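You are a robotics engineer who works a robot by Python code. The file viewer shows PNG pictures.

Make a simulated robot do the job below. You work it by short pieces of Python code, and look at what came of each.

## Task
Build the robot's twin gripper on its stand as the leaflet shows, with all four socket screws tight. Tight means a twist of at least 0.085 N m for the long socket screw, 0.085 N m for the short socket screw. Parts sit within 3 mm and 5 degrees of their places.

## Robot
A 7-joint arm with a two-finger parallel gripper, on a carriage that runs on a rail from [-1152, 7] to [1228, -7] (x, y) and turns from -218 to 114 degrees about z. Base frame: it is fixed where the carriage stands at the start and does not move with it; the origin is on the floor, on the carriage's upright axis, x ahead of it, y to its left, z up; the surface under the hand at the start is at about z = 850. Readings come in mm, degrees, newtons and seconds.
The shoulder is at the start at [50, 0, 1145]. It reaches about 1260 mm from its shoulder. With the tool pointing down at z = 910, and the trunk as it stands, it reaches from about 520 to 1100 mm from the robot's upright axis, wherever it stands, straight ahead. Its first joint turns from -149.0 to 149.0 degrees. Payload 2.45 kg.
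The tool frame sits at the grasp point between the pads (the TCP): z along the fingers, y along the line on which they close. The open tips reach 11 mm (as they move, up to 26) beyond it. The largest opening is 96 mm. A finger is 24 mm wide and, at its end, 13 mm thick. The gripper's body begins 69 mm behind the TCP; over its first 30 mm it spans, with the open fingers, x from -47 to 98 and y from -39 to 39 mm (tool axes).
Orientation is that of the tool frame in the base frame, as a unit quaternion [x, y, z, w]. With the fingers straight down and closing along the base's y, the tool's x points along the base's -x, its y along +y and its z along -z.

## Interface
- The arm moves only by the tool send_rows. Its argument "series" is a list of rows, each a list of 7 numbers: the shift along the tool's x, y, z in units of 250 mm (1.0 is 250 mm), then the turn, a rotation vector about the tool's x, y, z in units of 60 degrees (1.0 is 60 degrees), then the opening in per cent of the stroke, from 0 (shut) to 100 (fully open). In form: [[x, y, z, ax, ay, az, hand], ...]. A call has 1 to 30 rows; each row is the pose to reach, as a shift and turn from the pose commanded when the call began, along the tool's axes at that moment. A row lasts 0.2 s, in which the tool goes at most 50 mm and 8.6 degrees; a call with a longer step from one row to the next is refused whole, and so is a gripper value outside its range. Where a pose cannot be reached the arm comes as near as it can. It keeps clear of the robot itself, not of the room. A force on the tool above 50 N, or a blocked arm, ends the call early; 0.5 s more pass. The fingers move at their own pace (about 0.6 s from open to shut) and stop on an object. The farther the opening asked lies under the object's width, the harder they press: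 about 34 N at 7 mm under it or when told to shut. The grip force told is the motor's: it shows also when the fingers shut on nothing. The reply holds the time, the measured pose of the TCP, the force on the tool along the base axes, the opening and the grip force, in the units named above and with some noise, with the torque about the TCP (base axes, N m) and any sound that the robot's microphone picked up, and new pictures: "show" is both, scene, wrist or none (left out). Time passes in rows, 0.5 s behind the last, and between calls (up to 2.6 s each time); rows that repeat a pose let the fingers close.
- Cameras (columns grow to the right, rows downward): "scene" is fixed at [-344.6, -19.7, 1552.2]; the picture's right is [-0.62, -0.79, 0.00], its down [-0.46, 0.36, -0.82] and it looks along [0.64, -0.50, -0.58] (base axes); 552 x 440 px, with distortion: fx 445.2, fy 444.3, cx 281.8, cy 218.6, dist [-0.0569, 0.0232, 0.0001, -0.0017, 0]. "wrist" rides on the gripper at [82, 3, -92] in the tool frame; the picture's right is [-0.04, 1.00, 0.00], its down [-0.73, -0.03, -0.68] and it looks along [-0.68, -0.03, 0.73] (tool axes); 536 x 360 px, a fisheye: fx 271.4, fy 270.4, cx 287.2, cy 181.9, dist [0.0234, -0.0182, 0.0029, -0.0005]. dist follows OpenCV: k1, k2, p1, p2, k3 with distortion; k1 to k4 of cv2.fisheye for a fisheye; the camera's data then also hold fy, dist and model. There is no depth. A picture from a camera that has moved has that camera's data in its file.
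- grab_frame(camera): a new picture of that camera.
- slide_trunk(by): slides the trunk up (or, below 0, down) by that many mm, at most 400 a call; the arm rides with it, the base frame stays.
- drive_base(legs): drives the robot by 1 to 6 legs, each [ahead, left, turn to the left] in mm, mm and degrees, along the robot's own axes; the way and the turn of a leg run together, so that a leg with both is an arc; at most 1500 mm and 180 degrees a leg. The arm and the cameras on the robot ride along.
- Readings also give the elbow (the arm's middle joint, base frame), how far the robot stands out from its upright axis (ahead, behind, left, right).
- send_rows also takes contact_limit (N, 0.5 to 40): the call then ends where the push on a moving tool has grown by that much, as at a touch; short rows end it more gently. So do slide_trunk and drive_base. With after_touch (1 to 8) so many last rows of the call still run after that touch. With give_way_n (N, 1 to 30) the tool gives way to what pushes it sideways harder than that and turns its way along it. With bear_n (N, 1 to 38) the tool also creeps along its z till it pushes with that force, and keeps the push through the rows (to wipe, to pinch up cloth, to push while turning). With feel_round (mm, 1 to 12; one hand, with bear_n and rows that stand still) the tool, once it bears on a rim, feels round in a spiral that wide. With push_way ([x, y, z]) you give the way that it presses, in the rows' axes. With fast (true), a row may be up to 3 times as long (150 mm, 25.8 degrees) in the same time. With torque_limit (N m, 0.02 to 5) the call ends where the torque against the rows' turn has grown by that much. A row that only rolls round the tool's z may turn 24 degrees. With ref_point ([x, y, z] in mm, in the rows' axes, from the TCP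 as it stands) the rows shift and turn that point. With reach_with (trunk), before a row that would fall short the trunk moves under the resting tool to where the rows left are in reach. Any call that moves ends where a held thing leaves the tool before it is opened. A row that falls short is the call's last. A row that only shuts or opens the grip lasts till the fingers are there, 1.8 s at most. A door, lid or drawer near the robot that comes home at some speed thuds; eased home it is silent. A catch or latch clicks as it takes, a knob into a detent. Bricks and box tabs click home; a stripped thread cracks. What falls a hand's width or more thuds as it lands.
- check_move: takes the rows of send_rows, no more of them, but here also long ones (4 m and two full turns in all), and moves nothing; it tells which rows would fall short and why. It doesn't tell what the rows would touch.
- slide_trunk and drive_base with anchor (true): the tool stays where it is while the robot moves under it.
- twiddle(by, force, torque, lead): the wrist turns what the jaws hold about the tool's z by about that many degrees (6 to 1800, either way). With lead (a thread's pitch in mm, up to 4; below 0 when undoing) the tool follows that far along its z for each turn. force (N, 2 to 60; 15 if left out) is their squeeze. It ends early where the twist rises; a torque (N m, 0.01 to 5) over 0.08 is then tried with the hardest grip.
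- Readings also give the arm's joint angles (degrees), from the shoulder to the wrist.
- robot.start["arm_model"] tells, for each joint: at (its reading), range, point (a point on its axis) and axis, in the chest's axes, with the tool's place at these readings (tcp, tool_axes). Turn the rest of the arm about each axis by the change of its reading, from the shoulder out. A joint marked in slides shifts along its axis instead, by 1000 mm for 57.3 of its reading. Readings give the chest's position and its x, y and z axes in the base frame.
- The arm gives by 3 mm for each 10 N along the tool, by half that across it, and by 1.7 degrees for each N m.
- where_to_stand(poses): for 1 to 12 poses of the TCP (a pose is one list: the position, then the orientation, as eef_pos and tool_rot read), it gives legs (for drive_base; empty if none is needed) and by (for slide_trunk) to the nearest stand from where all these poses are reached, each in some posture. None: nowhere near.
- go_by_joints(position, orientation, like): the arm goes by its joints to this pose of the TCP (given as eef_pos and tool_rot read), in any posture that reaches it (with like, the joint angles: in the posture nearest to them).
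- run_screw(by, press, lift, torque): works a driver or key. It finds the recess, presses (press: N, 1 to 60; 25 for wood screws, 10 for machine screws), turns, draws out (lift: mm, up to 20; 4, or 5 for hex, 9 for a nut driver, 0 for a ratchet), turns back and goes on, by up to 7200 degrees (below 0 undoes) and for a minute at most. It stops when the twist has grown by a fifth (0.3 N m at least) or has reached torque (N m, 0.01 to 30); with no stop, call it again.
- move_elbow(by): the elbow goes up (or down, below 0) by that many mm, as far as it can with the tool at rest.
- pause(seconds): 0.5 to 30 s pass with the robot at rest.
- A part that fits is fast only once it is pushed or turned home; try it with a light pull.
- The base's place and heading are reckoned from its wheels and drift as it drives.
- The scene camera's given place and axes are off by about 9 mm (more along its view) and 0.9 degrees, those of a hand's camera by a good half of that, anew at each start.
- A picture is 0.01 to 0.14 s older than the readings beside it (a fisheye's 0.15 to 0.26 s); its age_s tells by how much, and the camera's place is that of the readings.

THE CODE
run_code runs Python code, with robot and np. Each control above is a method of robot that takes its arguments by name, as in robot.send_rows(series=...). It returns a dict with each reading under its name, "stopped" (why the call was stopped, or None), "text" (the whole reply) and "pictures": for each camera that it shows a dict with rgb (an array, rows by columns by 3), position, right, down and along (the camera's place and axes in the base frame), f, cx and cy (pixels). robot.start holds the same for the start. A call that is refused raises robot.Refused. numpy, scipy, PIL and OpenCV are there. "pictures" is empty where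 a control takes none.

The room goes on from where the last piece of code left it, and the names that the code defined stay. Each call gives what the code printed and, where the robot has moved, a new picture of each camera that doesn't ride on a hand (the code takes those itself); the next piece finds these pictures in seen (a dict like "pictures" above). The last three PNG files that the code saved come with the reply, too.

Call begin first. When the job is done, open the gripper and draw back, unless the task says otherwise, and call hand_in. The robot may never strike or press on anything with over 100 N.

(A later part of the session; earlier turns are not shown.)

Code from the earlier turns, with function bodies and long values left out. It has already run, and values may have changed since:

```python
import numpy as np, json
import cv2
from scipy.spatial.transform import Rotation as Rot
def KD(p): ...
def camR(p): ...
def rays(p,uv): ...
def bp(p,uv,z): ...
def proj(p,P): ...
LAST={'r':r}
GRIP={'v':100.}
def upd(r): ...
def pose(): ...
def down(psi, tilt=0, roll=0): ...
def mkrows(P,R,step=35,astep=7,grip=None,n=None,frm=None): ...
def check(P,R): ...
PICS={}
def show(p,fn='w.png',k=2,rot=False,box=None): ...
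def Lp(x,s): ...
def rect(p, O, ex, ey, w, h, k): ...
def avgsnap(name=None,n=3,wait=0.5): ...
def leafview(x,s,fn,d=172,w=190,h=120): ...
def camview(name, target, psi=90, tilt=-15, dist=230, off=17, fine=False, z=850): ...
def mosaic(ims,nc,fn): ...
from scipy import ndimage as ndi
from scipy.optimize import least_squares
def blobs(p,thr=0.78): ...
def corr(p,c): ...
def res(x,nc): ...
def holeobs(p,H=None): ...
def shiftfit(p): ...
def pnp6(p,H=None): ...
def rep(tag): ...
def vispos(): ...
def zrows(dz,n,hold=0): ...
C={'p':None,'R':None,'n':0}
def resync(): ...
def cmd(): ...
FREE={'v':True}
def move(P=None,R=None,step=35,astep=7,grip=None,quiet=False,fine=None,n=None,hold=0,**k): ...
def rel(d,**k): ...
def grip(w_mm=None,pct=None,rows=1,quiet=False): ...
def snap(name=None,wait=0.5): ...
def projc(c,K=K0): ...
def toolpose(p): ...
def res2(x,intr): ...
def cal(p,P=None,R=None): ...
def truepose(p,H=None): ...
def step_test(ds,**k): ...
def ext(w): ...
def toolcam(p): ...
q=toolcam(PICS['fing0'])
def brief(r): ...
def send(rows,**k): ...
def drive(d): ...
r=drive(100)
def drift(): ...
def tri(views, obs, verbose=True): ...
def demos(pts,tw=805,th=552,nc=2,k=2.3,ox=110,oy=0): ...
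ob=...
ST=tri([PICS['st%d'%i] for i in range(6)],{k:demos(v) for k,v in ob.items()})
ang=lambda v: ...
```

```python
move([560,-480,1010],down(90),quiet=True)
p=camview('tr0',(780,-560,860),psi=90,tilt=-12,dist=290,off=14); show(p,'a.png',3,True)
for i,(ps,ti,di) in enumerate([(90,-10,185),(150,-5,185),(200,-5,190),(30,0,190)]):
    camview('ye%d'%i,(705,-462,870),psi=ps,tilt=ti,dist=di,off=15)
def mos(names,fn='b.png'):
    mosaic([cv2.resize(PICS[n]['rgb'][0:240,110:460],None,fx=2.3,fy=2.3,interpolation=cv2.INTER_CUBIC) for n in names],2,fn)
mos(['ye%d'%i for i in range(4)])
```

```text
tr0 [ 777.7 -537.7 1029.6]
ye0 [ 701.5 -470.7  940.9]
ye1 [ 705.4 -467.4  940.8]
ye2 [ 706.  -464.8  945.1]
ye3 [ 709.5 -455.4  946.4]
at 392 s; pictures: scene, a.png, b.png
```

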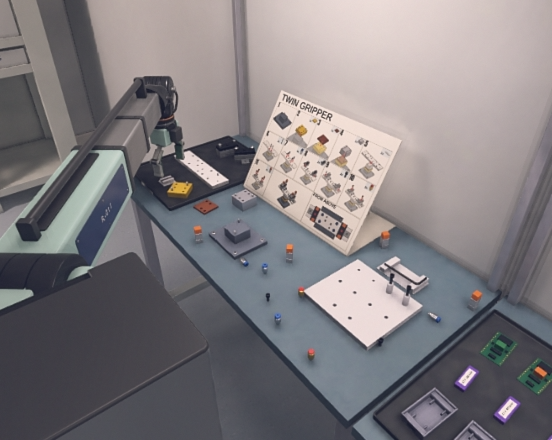

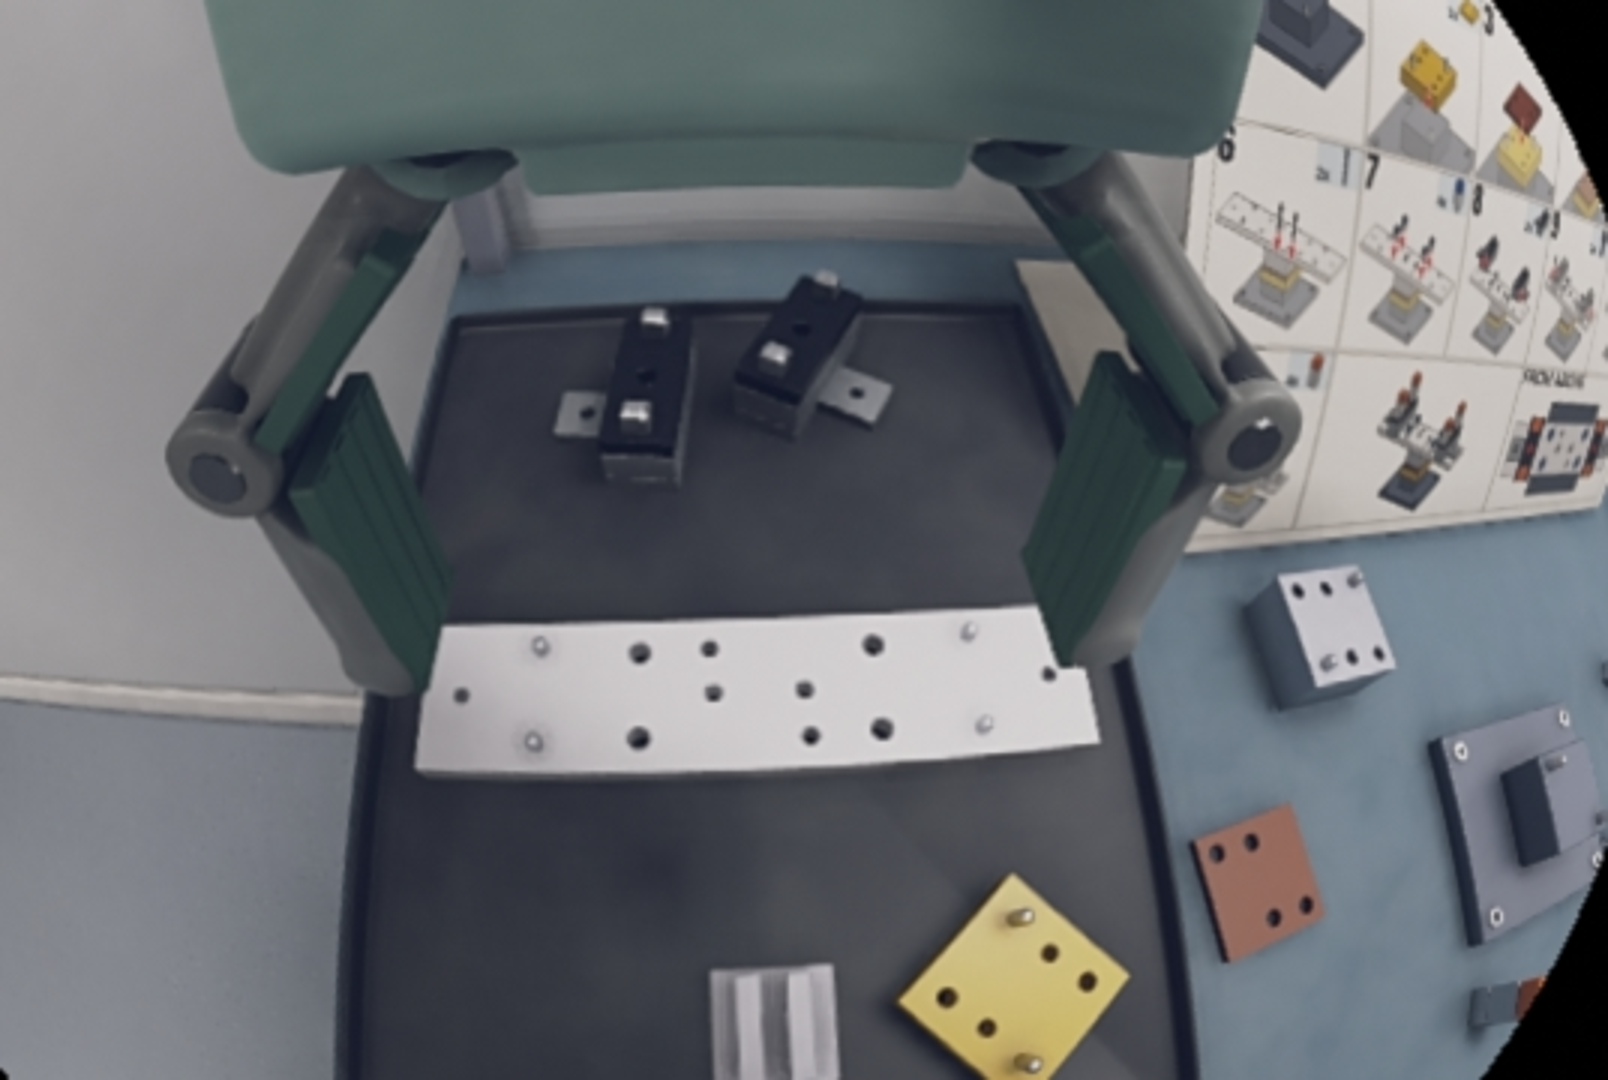

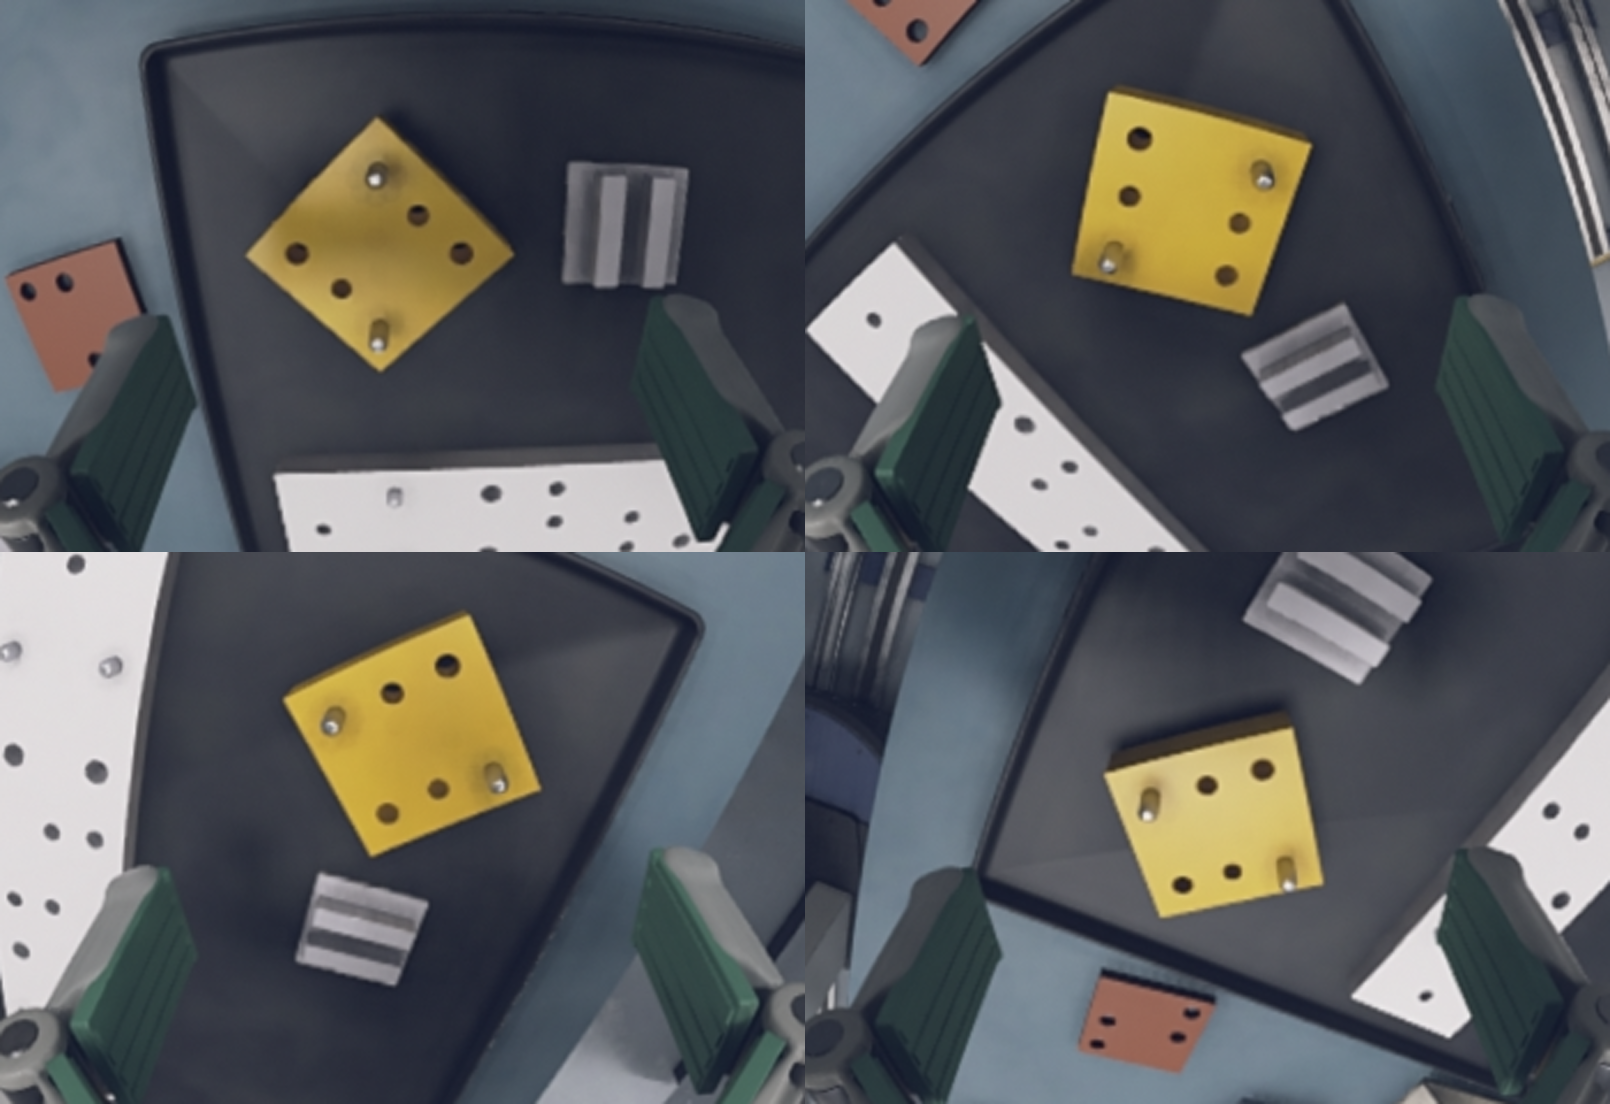

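```python
SC=np.array([405.43,-477.55,0]); SY=-0.41
def S2W(x,y,z): return SC+Rot.from_euler('z',SY,degrees=True).apply([x,y,0])+[0,0,z]
def samp(img,uv):
    uv=np.asarray(uv,np.float32); sh=uv.shape[:-1]; uv=uv.reshape(-1,2)
    return ndi.map_coordinates(img,[uv[:,1],uv[:,0]],order=3,mode='nearest').reshape(sh)
def circfit(q,P,r,ex=(1,0,0),ey=(0,1,0),sign=1,search=1.6,chan=None,it=3):
    # circle with a dark inside (sign=1) near P in the plane (ex,ey); gives centre, radius, rms
    g=q['rgb'].astype(np.float32); g=g.mean(2) if chan is None else g@np.array(chan,np.float32)
    ex=np.array(ex,float);ey=np.array(ey,float); P=np.array(P,float); th=np.linspace(0,2*np.pi,36,endpoint=False); D=np.cos(th)[:,None]*ex+np.sin(th)[:,None]*ey
    for k in range(it):
        rr=np.linspace(max(r-search,0.2),r+search,41)
        v=samp(g,proj(q,(P+D[:,None,:]*rr[None,:,None]).reshape(-1,3)).reshape(36,41,2))
        gr=sign*np.gradient(v,axis=1); gr=np.clip(gr-0.5*gr.max(1,keepdims=True),0,None); w=gr.sum(1); re=(gr*rr).sum(1)/np.maximum(w,1e-6)
        A=np.c_[np.cos(th),np.sin(th),np.ones(36)]; wt=(w>0.15*np.median(w))*1.
        for j in range(4):
            x,*_=np.linalg.lstsq(A*wt[:,None],re*wt,rcond=None); e=re-A@x; wt=(w>0.15*np.median(w))/np.sqrt(1+(e/0.15)**2)
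        P=P+x[0]*ex+x[1]*ey; r=x[2]; search=max(1.0,search*0.8)
    return P,r,np.median(np.abs(e))
def refine(views,T,holes,extra={},**k):
    ob=dict(extra); rad={}
    for nm,r in holes.items():
        ob[nm]={}; rad[nm]=[]
        for i,q in enumerate(T['_q']):
            uv=proj(q,T[nm])[0]
            if not(6<uv[0]<530 and 6<uv[1]<290): continue
            P,rr,e=circfit(q,T[nm],r,**k)
            if e<0.15 and abs(rr-r)<0.9: ob[nm][i]=proj(q,P)[0]; rad[nm].append(rr)
        print(nm,'dia',2*np.array(rad[nm]))
    return tri(views,{k:v for k,v in ob.items() if len(v)>1})
ob={'Pn':[(376,180),(1265,180),(499,785),(1147,813)],'Ps':[(378,343),(1108,265),(331,726),(1289,884)],'Hw':[(297,254),(1139,138),(447,665),(1183,885)],'He':[(461,253),(1226,275),(387,813),(1263,769)],
'Mne':[(418,215),(1239,223),(438,789),(1207,785)],'Msw':[(341,288),(1129,196),(392,693),(1232,871)],'N':[(377,121),(1312,145),(541,790),(1105,773)],'E':[(515,255),(1251,316),(372,856),(1293,728)],'S':[(381,371),(1072,273),(284,699),(1323,884)],'W':[(246,255),(1109,92),(469,615),(1161,917)]}
ob={k:demos(v) for k,v in ob.items()}; vs=[PICS['ye%d'%i] for i in range(4)]
Y=tri(vs,ob,False); Y=refine(vs,Y,dict(Hw=3.2,He=3.2,Mne=3,Msw=3),{k:ob[k] for k in('Pn','Ps','N','E','S','W')})
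yc=np.mean([Y[k] for k in('Hw','He','Mne','Msw')],0); yy=ang(Y['He']-Y['Hw'])+45; print(yc,yy,ang(Y['Mne']-Y['Msw']))
for k in Y:
    if k!='_q': print(k,Rot.from_euler('z',-yy,degrees=True).apply(Y[k]-yc))
print(bp(Y['_q'][3],demos([(1287,712)])[3],853),bp(Y['_q'][3],demos([(1287,712)])[3],857))
```

```text
Hw dia [6.81 6.7  6.78 6.56]
He dia [6.82 6.72 6.83 6.7 ]
Mne dia [6.27 6.13 6.23 6.11]
Msw dia [6.25 6.06 6.19 5.9 ]
Pn [ 693.83 -443.96  880.55] max px err 0.47
Ps [ 691.24 -492.23  880.67] max px err 0.35
N [ 694.7  -428.89  869.63] max px err 1.17
E [ 732.03 -470.21  869.46] max px err 0.42
S [ 690.41 -507.49  869.25] max px err 0.30
W [ 653.2  -466.09  869.12] max px err 0.19
Hw [ 668.51 -466.95  869.01] max px err 0.23
He [ 716.44 -469.49  869.01] max px err 0.22
Mne [ 704.35 -457.52  868.99] max px err 0.16
Msw [ 680.61 -478.88  869.12] max px err 0.16
[ 692.48 -468.21  869.03] 41.962963147985924 41.97309442583721
Pn [17.22 17.12 11.52]
Ps [-16.98 -17.04  11.64]
N [27.94 27.75  0.6 ]
E [ 28.07 -27.93   0.43]
S [-27.81 -27.82   0.22]
W [-27.79  27.84   0.09]
Hw [-16.97  16.96  -0.02]
He [ 16.96 -16.97  -0.02]
Mne [15.98  0.01 -0.05]
Msw [-15.96   0.     0.09]
[[ 731.29 -470.93  853.  ]] [[ 732.27 -469.83  857.  ]]
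at 392 s; pictures: none, as the robot has not moved
```

```python
def localize(p,refs,verbose=True,sp=0.6):
    q=cal(p); obs=[]
    for (P,r,sg) in refs:
        uv=proj(q,P)[0]
        if not(8<uv[0]<528 and 6<uv[1]<290): continue
        Pc,rr,e=circfit(q,P,r,sign=sg)
        if e<0.12 and abs(rr-r)<0.5 and np.linalg.norm(Pc-P)<2.5: obs.append((P,proj(q,Pc)[0]))
    if not obs: print('no refs'); return q
    Pw=np.array([o[0] for o in obs]); U=np.array([o[1] for o in obs])
    f=lambda x:np.r_[(proj(cal(p,q['P']+x[:3],Rot.from_rotvec(x[3:])*q['Rt']),Pw)-U).ravel()/0.15,x[:3]/sp,x[3:]/np.radians(0.06)]
    s=least_squares(f,np.zeros(6),x_scale=[1,1,1,.002,.002,.002],loss='soft_l1',f_scale=2)
    if verbose: print(' loc n=%d'%len(obs),'corr',s.x[:3],'px %.2f'%(0.15*np.abs(s.fun[:-6]).max()))
    q=cal(p,q['P']+s.x[:3],Rot.from_rotvec(s.x[3:])*q['Rt']); q['n']=len(obs); return q
def fitpart(q,model,P,R,sz=1.5,st=1.0,verbose=True):
    # model: list of (local point, radius, sign); pose (P,R) in q's frame
    P=np.array(P,float); P0_,R0_=P.copy(),R
    for it in range(2):
        obs=[]; M=R.as_matrix()
        for (L,r,sg) in model:
            W=P+R.apply(L); uv=proj(q,W)[0]
            if not(8<uv[0]<528 and 6<uv[1]<290): continue
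            Pc,rr,e=circfit(q,W,r,M[:,0],M[:,1],sign=sg,search=2.0 if it==0 else 1.2)
            if e<0.12 and abs(rr-r)<0.5 and np.linalg.norm(Pc-W)<(3.5 if it==0 else 1.2): obs.append((L,proj(q,Pc)[0]))
        if len(obs)<2: print('too few holes',len(obs)); return None
        L=np.array([o[0] for o in obs],float); U=np.array([o[1] for o in obs])
        f=lambda x:np.r_[(proj(q,P0_+R0_.apply(x[:3])+(R0_*Rot.from_rotvec(x[3:])).apply(L))-U).ravel()/0.12,x[2]/sz,x[3:5]/np.radians(st),x[:2]/10]
        s=least_squares(f,np.zeros(6),x_scale=[1,1,1,.01,.01,.01],loss='soft_l1',f_scale=2)
        P=P0_+R0_.apply(s.x[:3]); R=R0_*Rot.from_rotvec(s.x[3:])
    if verbose: print(' fit n=%d'%len(obs),'P',P,'d',s.x[:3],'rot',np.degrees(s.x[3:]),'px %.2f'%(0.12*np.abs(s.fun[:-5]).max()))
    return P,R
def Rz(a): return Rot.from_euler('z',a,degrees=True)
def yawof(R): m=R.as_matrix(); return ang(m[:,0])
# stand screws as references
vs=[PICS['st%d'%i] for i in range(6)]
T=refine(vs,ST,{k:4.4 for k in('S1','S2','S3','S4')},sign=-1); T2=refine(vs,ST,{k:2.0 for k in('S1','S2','S3','S4')},sign=1,search=1.0)
MY=[((-17,17,0),3.38,1),((17,-17,0),3.38,1),((16,0,0),3.1,1),((-16,0,0),3.1,1)]
yaw_y=41.97
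move([yc[0],yc[1],930],down(90+yaw_y),grip=100*67/96)
p=avgsnap('g'); fy_=fitpart(cal(p),MY,yc,Rz(yaw_y))
move([yc[0],yc[1],890]); r=move([yc[0],yc[1],868],step=2,contact_limit=3)
p=avgsnap('g'); print('floor',p['tcp'][2]-ext(p['w'])); show(p,'a.png',3)
```

```text
S1 dia [8.89 8.92 9.15 9.35]
S2 dia [8.83 9.81 9.64 8.95 9.15 8.97]
S3 dia [9.39 9.5  9.21 8.84]
S4 dia [9.43 8.96 9.05]
S1 [ 355.71 -437.38  863.01] max px err 0.19
S2 [ 455.47 -438.05  862.88] max px err 0.29
S3 [ 454.98 -517.99  862.59] max px err 0.27
S4 [ 355.03 -517.11  862.9 ] max px err 0.02
S1 dia [3.84 4.07 3.7  4.35]
S2 dia [4.07 4.19 4.09 3.87 4.14 4.17]
S3 dia [4.09 4.13 3.92 3.96 4.05 3.68]
S4 dia [4.14 4.04 4.18 3.65 4.2 ]
S1 [ 355.81 -437.4   863.43] max px err 0.20
S2 [ 455.56 -438.03  863.34] max px err 0.25
S3 [ 455.06 -517.99  863.09] max px err 0.36
S4 [ 355.19 -517.19  863.24] max px err 0.14
t=395.5 pos [691.7, -469.0, 928.9] yaw 131.9 z [0.003, 0.001, -1.0] F [-0.7, -0.6, -0.8] T [0.02, 0.0, -0.04] w 66.4 g 0.0  
 fit n=4 P [ 692.49 -468.35  868.37] d [-0.08 -0.11 -0.66] rot [ 0.3   0.51 -0.26] px 0.03
t=396.9 pos [692.7, -468.7, 889.9] yaw 131.7 z [0.004, 0.0, -1.0] F [-0.2, 0.7, 0.8] T [0.0, 0.03, 0.02] w 66.4 g 0.1  
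t=399.4 pos [693.0, -468.1, 875.2] yaw 131.7 z [0.002, -0.001, -1.0] F [0.7, -0.1, 1.0] T [0.0, -0.01, 0.02] w 66.4 g 0.1 STOP:stopped in row 10: touch 
floor 853.4325757633303
at 400 s; pictures: scene, a.png
```

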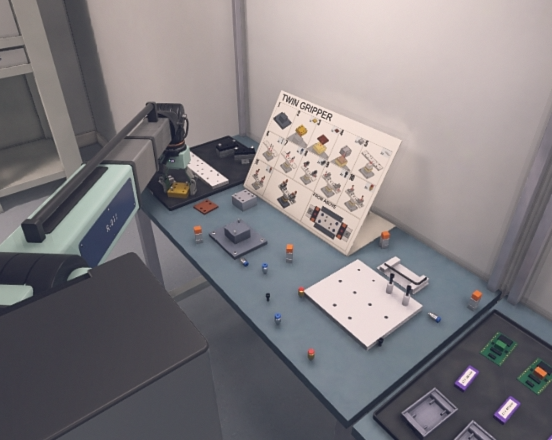

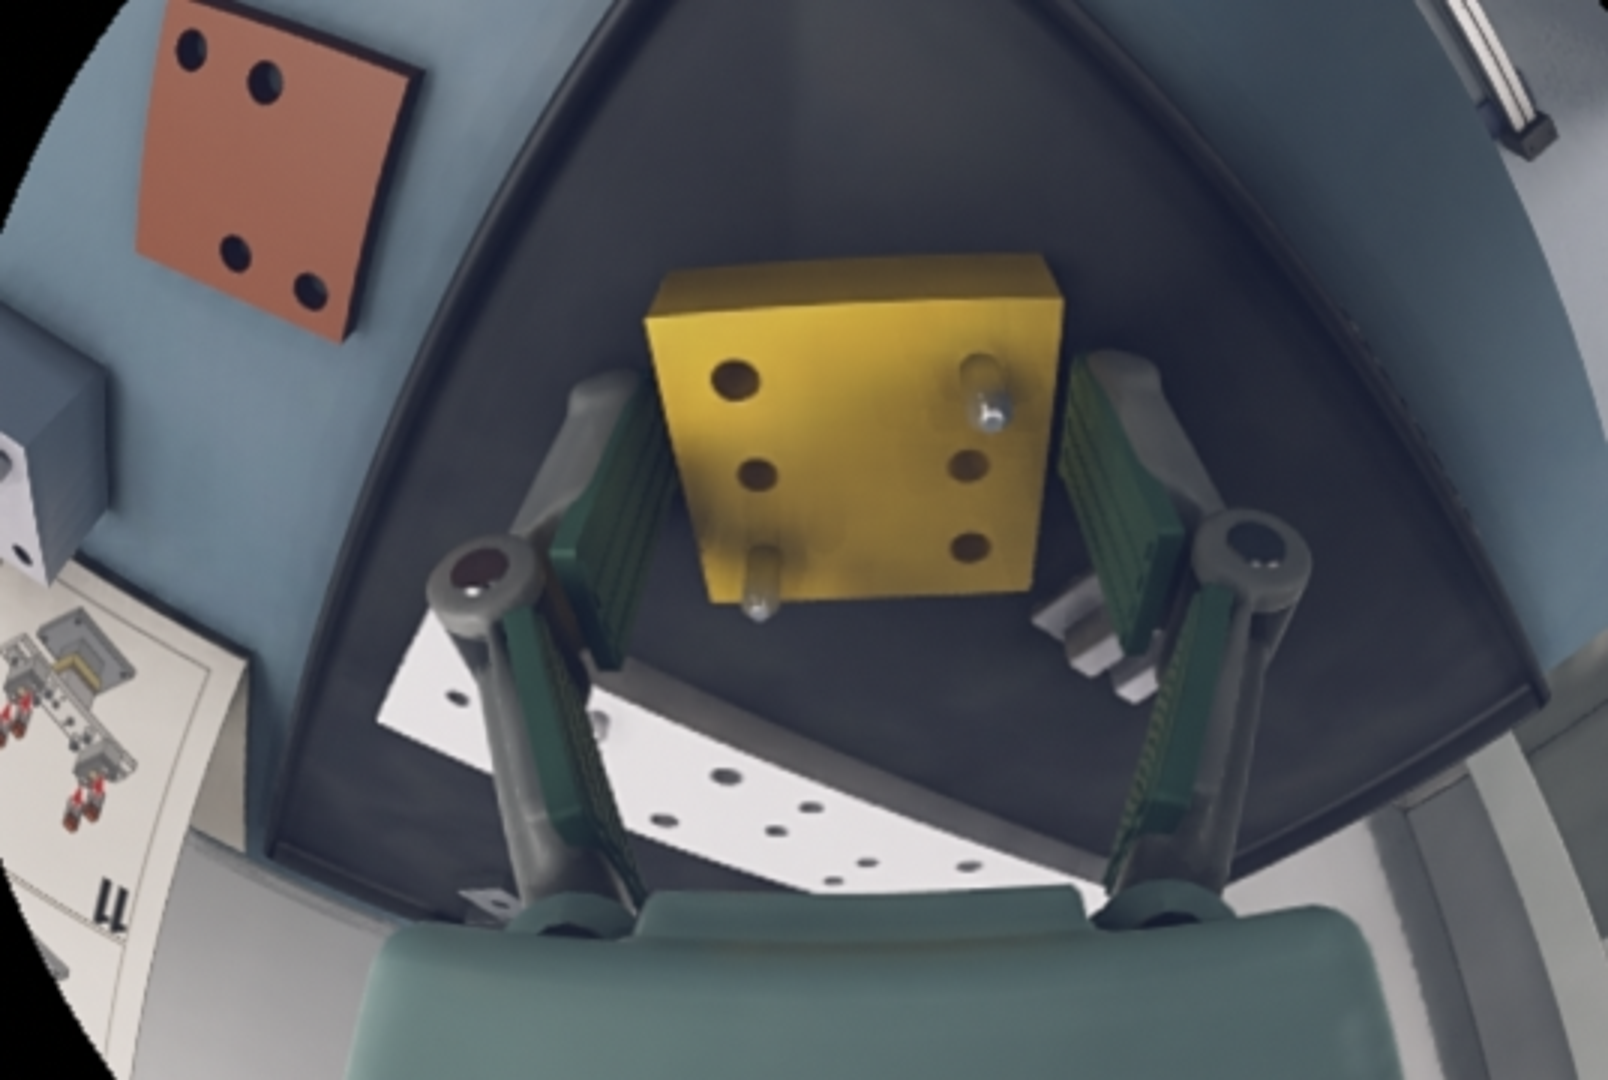

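```python
SREF=[(T2[k],2.03,1) for k in('S1','S2','S3','S4')]
SC=np.mean([T2[k] for k in('S1','S2','S3','S4')],0)*[1,1,0]; print(SC,ang(T2['S2']-T2['S1']),ang(T2['S3']-T2['S4']),ang(T2['S1']-T2['S4'])-90,ang(T2['S2']-T2['S3'])-90)
rel([0,0,4.5]); grip(60); grip(pct=0,rows=2)
def inhand(model,P,R,name='h',**k):
    p=avgsnap(name); return fitpart(toolcam(p),model,P,R,**k)
Pc,Rc=cmd(); G=(Rc.inv().apply(yc-Pc),Rc.inv()*Rz(yaw_y)); print(G[0])
G1=inhand(MY,*G)
rel([0,0,8],step=4); rel([0,0,60],step=20)
G2=inhand(MY,*G); show(PICS['h'],'a.png',3)
```

```text
[ 405.4  -477.65    0.  ] -0.3581612545061505 -0.46106601923303275 -0.44697540618747666 -0.3604740870633947
t=400.6 pos [692.7, -468.7, 880.1] yaw 131.7 z [0.004, 0.0, -1.0] F [-0.2, 0.7, -0.3] T [0.02, 0.0, -0.01] w 66.4 g 0.0  
t=401.1 pos [692.7, -468.7, 880.2] yaw 131.7 z [0.004, 0.0, -1.0] F [0.08, -0.01, -0.02] T [0.01, -0.01, 0.02] w 60.1 g 0.2  
t=401.9 pos [692.7, -468.6, 880.3] yaw 131.7 z [0.002, -0.001, -1.0] F [-0.08, -0.02, 0.22] T [0.0, 0.02, 0.02] w 56.1 g 33.6  
[ 0.11  0.02 10.74]
 fit n=4 P [ 0.29  0.04 10.99] d [ 0.02  0.18 -0.25] rot [-0.18  0.1  -0.15] px 0.04
t=403.7 pos [691.3, -468.3, 887.1] yaw 131.7 z [0.004, 0.0, -1.0] F [1.1, 0.0, -1.0] T [0.03, 0.0, 0.03] w 56.1 g 33.6  
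t=404.9 pos [694.5, -469.0, 947.4] yaw 131.7 z [0.004, 0.0, -1.0] F [-0.1, -0.3, -0.9] T [-0.02, 0.0, 0.01] w 56.1 g 33.8  
 fit n=4 P [ 0.27  0.03 11.01] d [ 0.01  0.16 -0.27] rot [-0.18  0.09 -0.16] px 0.03
at 405 s; pictures: scene, a.png
```

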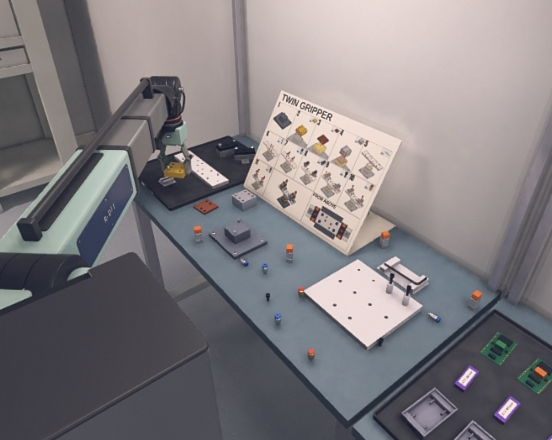

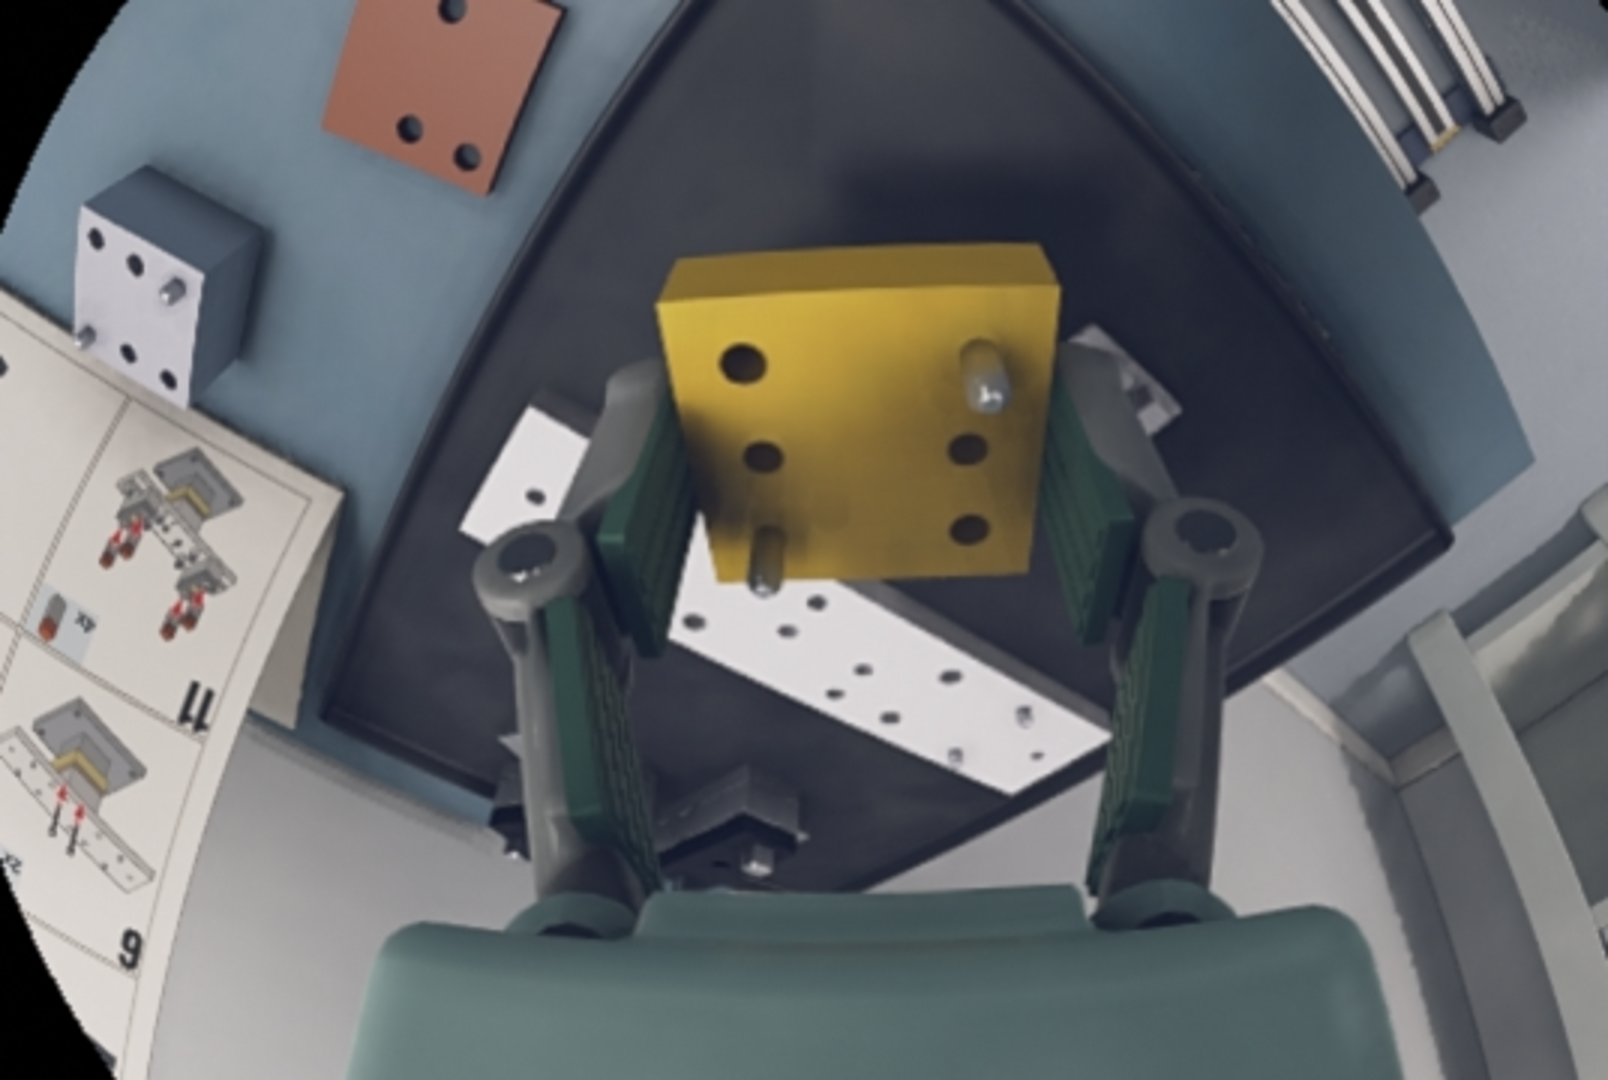

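```python
q=toolcam(PICS['h'])
def bpplane(q,uv,P,n):
    d=rays(q,uv); n=np.array(n,float); t=((np.array(P)-q['position'])@n)/(d@n); return q['position']+d*t[:,None]
def px(pts,k=3,box=(0,0)): return (np.array(pts,float)+.5)/k-.5+np.array(box)
print(bpplane(q,px([(677,259),(1039,244),(656,302),(1061,286)]),[28.27,0,0],[1,0,0]))
def toolfor(Pw,Rw,G):
    R=Rw*G[1].inv(); return np.array(Pw)-R.apply(G[0]),R
def servo(Pw,Rw,G,refs,tol=0.35,maxit=6,name='s'):
    Pt,Rt=toolfor(Pw,Rw,G); FREE['v']=False
    for it in range(maxit):
        p=avgsnap(name,n=2); q=localize(p,refs)
        e=np.array(Pw)-(q['P']+q['Rt'].apply(G[0])); er=(Rt*q['Rt'].inv()).as_rotvec()
        print(' err',e,np.degrees(er))
        if (np.linalg.norm(e[:2])<tol and abs(e[2])<1.0 and np.degrees(np.abs(er).max())<0.3) or it==maxit-1: break
        g=1.0 if it<2 else 0.8
        Rn_=Rot.from_rotvec(er*(np.degrees(np.abs(er))>0.15))*C['R']
        Pn=C['p']+C['R'].apply(G[0])+g*e*[1,1,abs(e[2])>0.6]-Rn_.apply(G[0])
        move(Pn,Rn_,quiet=True)
    FREE['v']=True
    return q,e
G=(G2[0],G2[1])
Pt,Rt=toolfor(S2W(0,0,888.1+15.5+14),Rz(SY),G); print(Pt,yawof(Rt))
move(Pt+[0,0,25],Rt); move(Pt,Rt,step=10)
q,e=servo(S2W(0,0,888.1+15.5+14),Rz(SY),G,SREF); show(PICS['s'],'a.png',3)
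```

```text
[[ 28.27 -27.87  26.68]
 [ 28.27  28.06  26.46]
 [ 28.27 -27.95  11.23]
 [ 28.27  28.19  10.87]]
[ 405.34 -477.95  928.6 ] 89.69154872636756
t=407.8 pos [405.2, -479.7, 954.9] yaw 89.8 z [-0.001, -0.001, -1.0] F [0.4, -0.3, -1.2] T [0.0, -0.03, 0.02] w 56.1 g 33.7  
t=408.9 pos [404.0, -480.1, 928.9] yaw 89.8 z [-0.001, -0.001, -1.0] F [-0.6, -0.6, -1.8] T [-0.02, 0.03, 0.06] w 56.1 g 33.8  
 loc n=2 corr [-0.37  0.64 -0.5 ] px 0.06
 err [-0.67  1.73  0.5 ] [ 0.16 -0.23 -0.1 ]
 loc n=2 corr [0.15 0.29 0.19] px 0.02
 err [ 0.25 -0.18  1.08] [-0.35  0.11 -0.14]
 loc n=2 corr [-0.33  0.14  0.78] px 0.05
 err [ 0.23 -0.17 -0.53] [-0.26  0.08 -0.13]
at 412 s; pictures: scene, a.png
```

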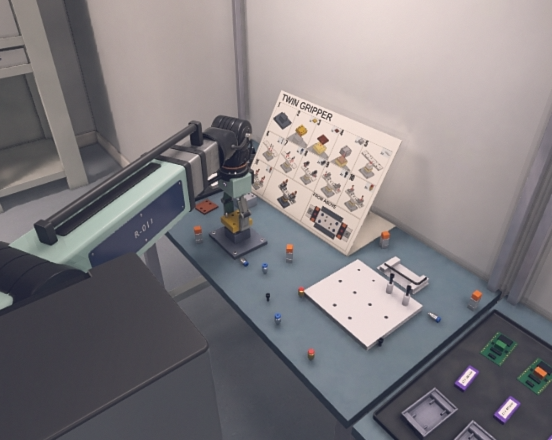

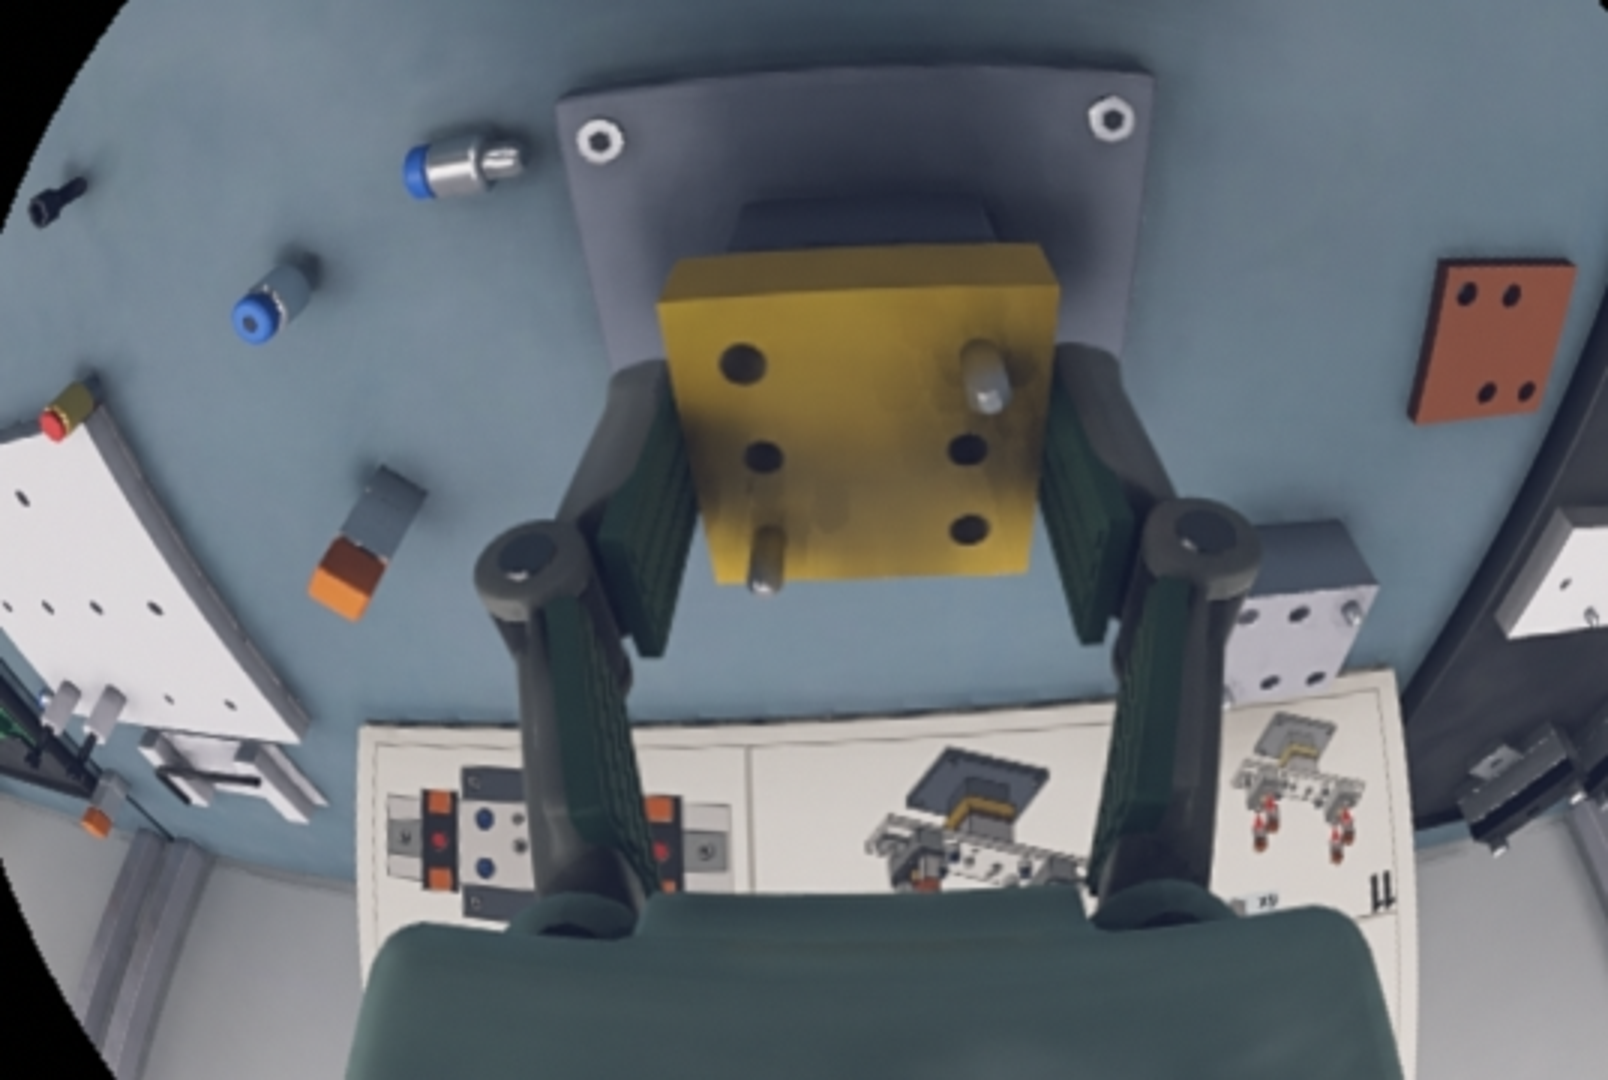

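```python
def where(G,refs,Pw,Rw,name='s'):
    p=avgsnap(name,n=2); q=localize(p,refs); e=q['P']+q['Rt'].apply(G[0])-np.array(Pw)
    print(' part-target',e,'rot',np.degrees((q['Rt']*G[1]*Rw.inv()).as_rotvec()),'F',LAST['r']['mean force'],'T',LAST['r']['wrist_torque']); return e
FREE['v']=False
r=rel([0,0,-17],step=1.5,contact_limit=8)
G3=inhand(MY,*G); where(G3,SREF,S2W(0,0,888.1+15.5),Rz(SY)); show(PICS['s'],'a.png',3)
```

```text
t=414.2 pos [404.4, -476.7, 915.9] yaw 89.8 z [0.003, -0.0, -1.0] F [1.1, -1.1, 5.9] T [0.12, 0.09, -0.01] w 56.1 g 33.5  
 fit n=4 P [ 0.16  0.02 11.1 ] d [-0.01 -0.11 -0.09] rot [ 0.06 -0.3   0.14] px 0.05
 loc n=2 corr [-0.59 -0.46  0.15] px 0.01
 part-target [-0.47  0.22  1.18] rot [-0.12 -0.32  0.3 ] F [0.02, -0.65, 5.62] T [0.0, 0.02, -0.03]
at 415 s; pictures: scene, a.png
```

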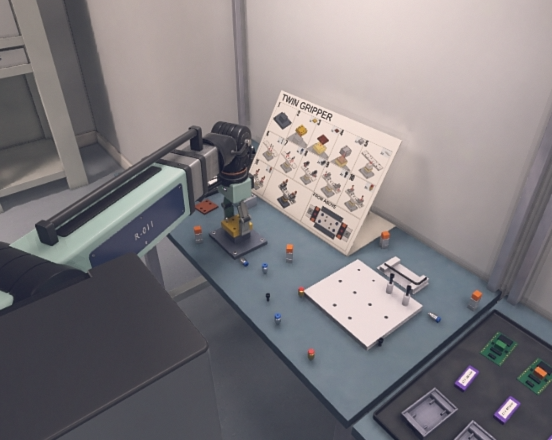

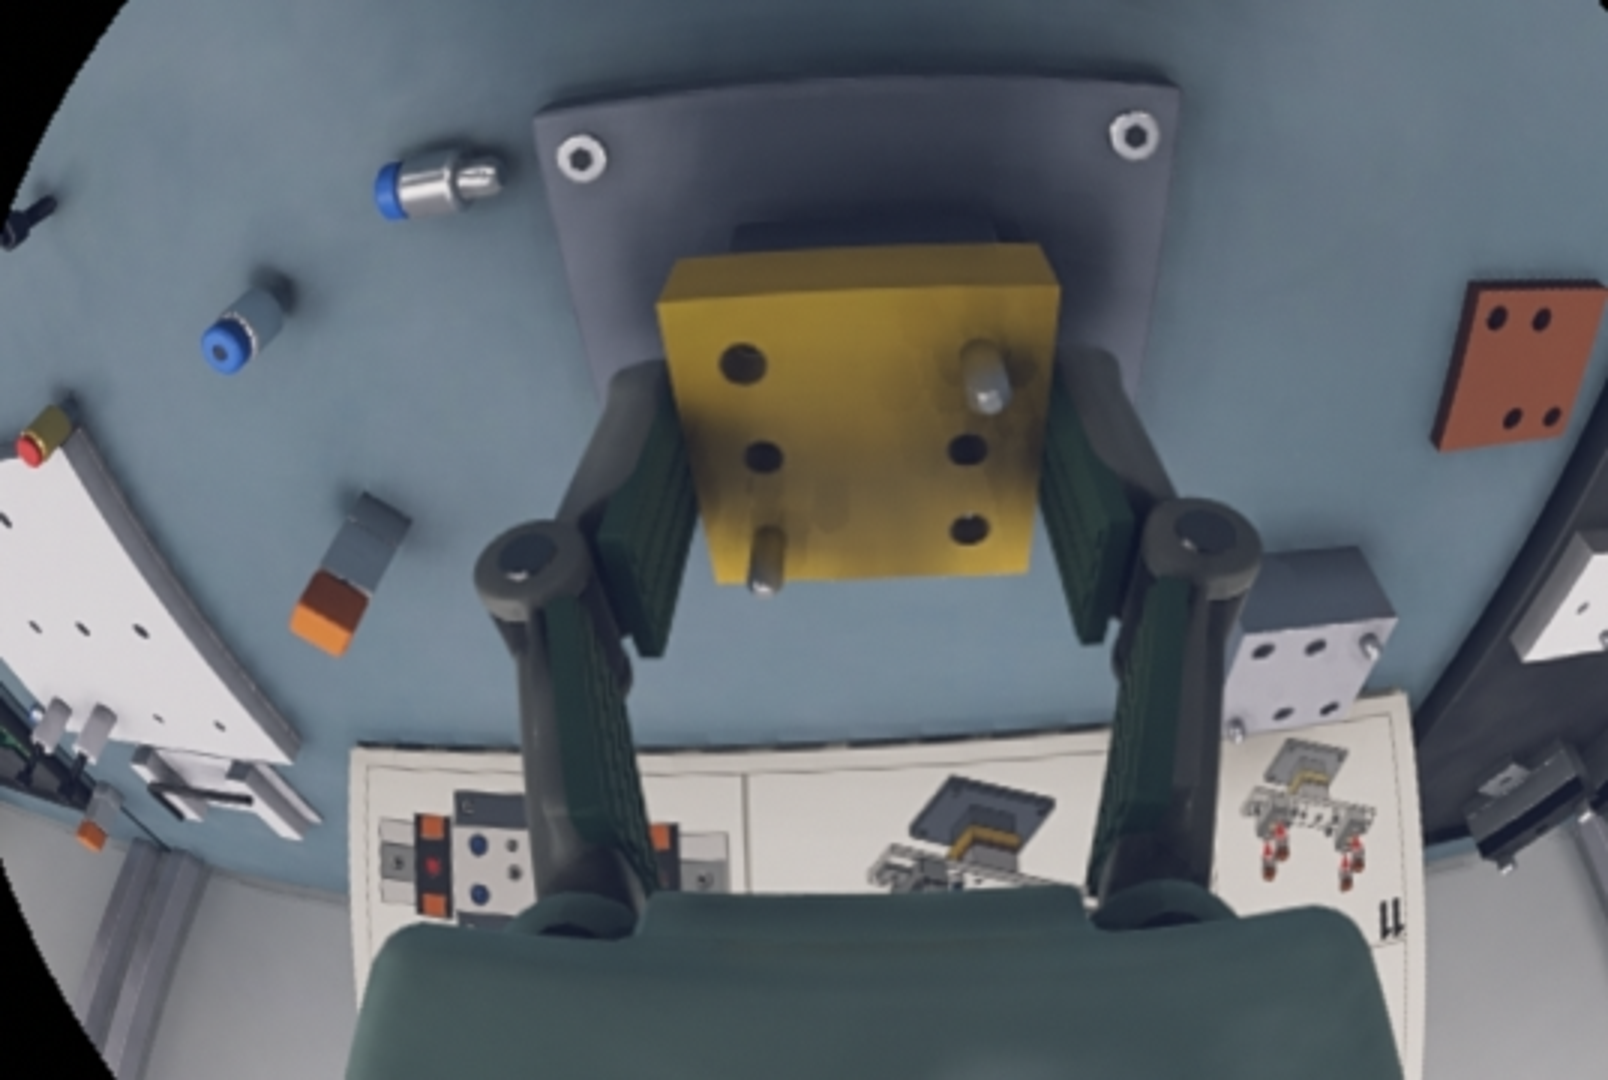

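```python
r=rel([0,0,-5],step=1,contact_limit=18)
where(inhand(MY,*G),SREF,S2W(0,0,888.1+15.5),Rz(SY))
r=rel([0,0,6],step=2)
where(inhand(MY,*G),SREF,S2W(0,0,888.1+15.5),Rz(SY))
```

```text
t=416.7 pos [404.4, -476.7, 915.9] yaw 89.8 z [0.003, -0.0, -1.0] F [-0.2, -0.4, 22.1] T [-0.01, 0.29, -0.02] w 56.1 g 34.2  
 fit n=4 P [ 0.27  0.03 10.94] d [-0.   -0.    0.07] rot [ 0.16 -0.12  0.04] px 0.03
 loc n=2 corr [-0.59 -0.51  0.14] px 0.01
 part-target [-0.46  0.32  1.29] rot [-0.03 -0.13  0.19] F [-1.18, 0.09, 22.14] T [-0.03, -0.17, 0.04]
t=418.7 pos [404.5, -476.7, 915.9] yaw 89.8 z [0.003, -0.0, -1.0] F [-2.2, -0.4, 6.4] T [0.11, -0.08, 0.04] w 56.1 g 33.9  
 fit n=4 P [ 0.2   0.02 11.04] d [-0.01 -0.07 -0.04] rot [ 0.09 -0.21  0.1 ] px 0.04
 loc n=2 corr [-0.61 -0.43  0.16] px 0.02
 part-target [-0.09  0.21  1.21] rot [-0.14 -0.18  0.26] F [-1.02, 0.73, 5.11] T [0.0, -0.08, -0.01]
at 420 s; pictures: scene
```

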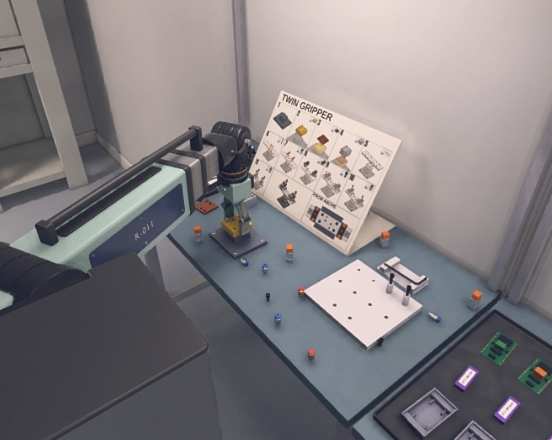

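```python
rel([0,0,1.5]); grip(68); FREE['v']=True
rel([0,0,35],step=10); grip(96)
p=avgsnap('s'); q=localize(p,SREF); YP=fitpart(q,MY,S2W(0,0,904.8),Rz(SY))
rel([0,0,30])
for i,(ps,ti,di) in enumerate([(90,-10,180),(150,-5,180),(200,-8,185),(30,0,185)]):
    camview('rg%d'%i,(560,-535,875),psi=ps,tilt=ti,dist=di+25,off=15)
mos(['rg%d'%i for i in range(4)])
```

```text
t=420.3 pos [405.9, -477.6, 915.8] yaw 89.8 z [0.003, -0.0, -1.0] F [-0.2, -0.1, -0.6] T [-0.05, 0.0, -0.01] w 56.1 g 34.2  
t=421.1 pos [405.8, -478.2, 914.7] yaw 89.8 z [0.003, -0.0, -1.0] F [0.03, 0.08, 0.2] T [0.03, 0.03, 0.01] w 68.2 g 0.1  
t=422.4 pos [403.8, -478.0, 951.0] yaw 89.8 z [0.003, -0.003, -1.0] F [0.8, -0.1, 0.1] T [-0.02, 0.02, 0.0] w 68.2 g 0.1  
t=423.2 pos [403.7, -478.7, 949.8] yaw 89.8 z [0.003, -0.003, -1.0] F [0.19, 0.05, -0.06] T [-0.03, 0.0, 0.01] w 96.2 g 0.0  
 loc n=4 corr [-0.08  1.14  0.13] px 0.05
 fit n=4 P [ 405.7  -477.49  905.02] d [0.3  0.16 0.22] rot [0.04 0.   0.12] px 0.07
t=424.5 pos [403.0, -476.2, 979.2] yaw 89.8 z [0.003, -0.003, -1.0] F [0.2, -0.3, -0.1] T [0.02, -0.01, 0.01] w 96.2 g 0.1  
rg0 [ 555.6 -537.4  966.7]
rg1 [ 553.1 -535.2  965.8]
rg2 [ 558.8 -538.5  968.3]
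rg3 [ 573.2 -524.5  969.3]
at 438 s; pictures: scene, b.png
```

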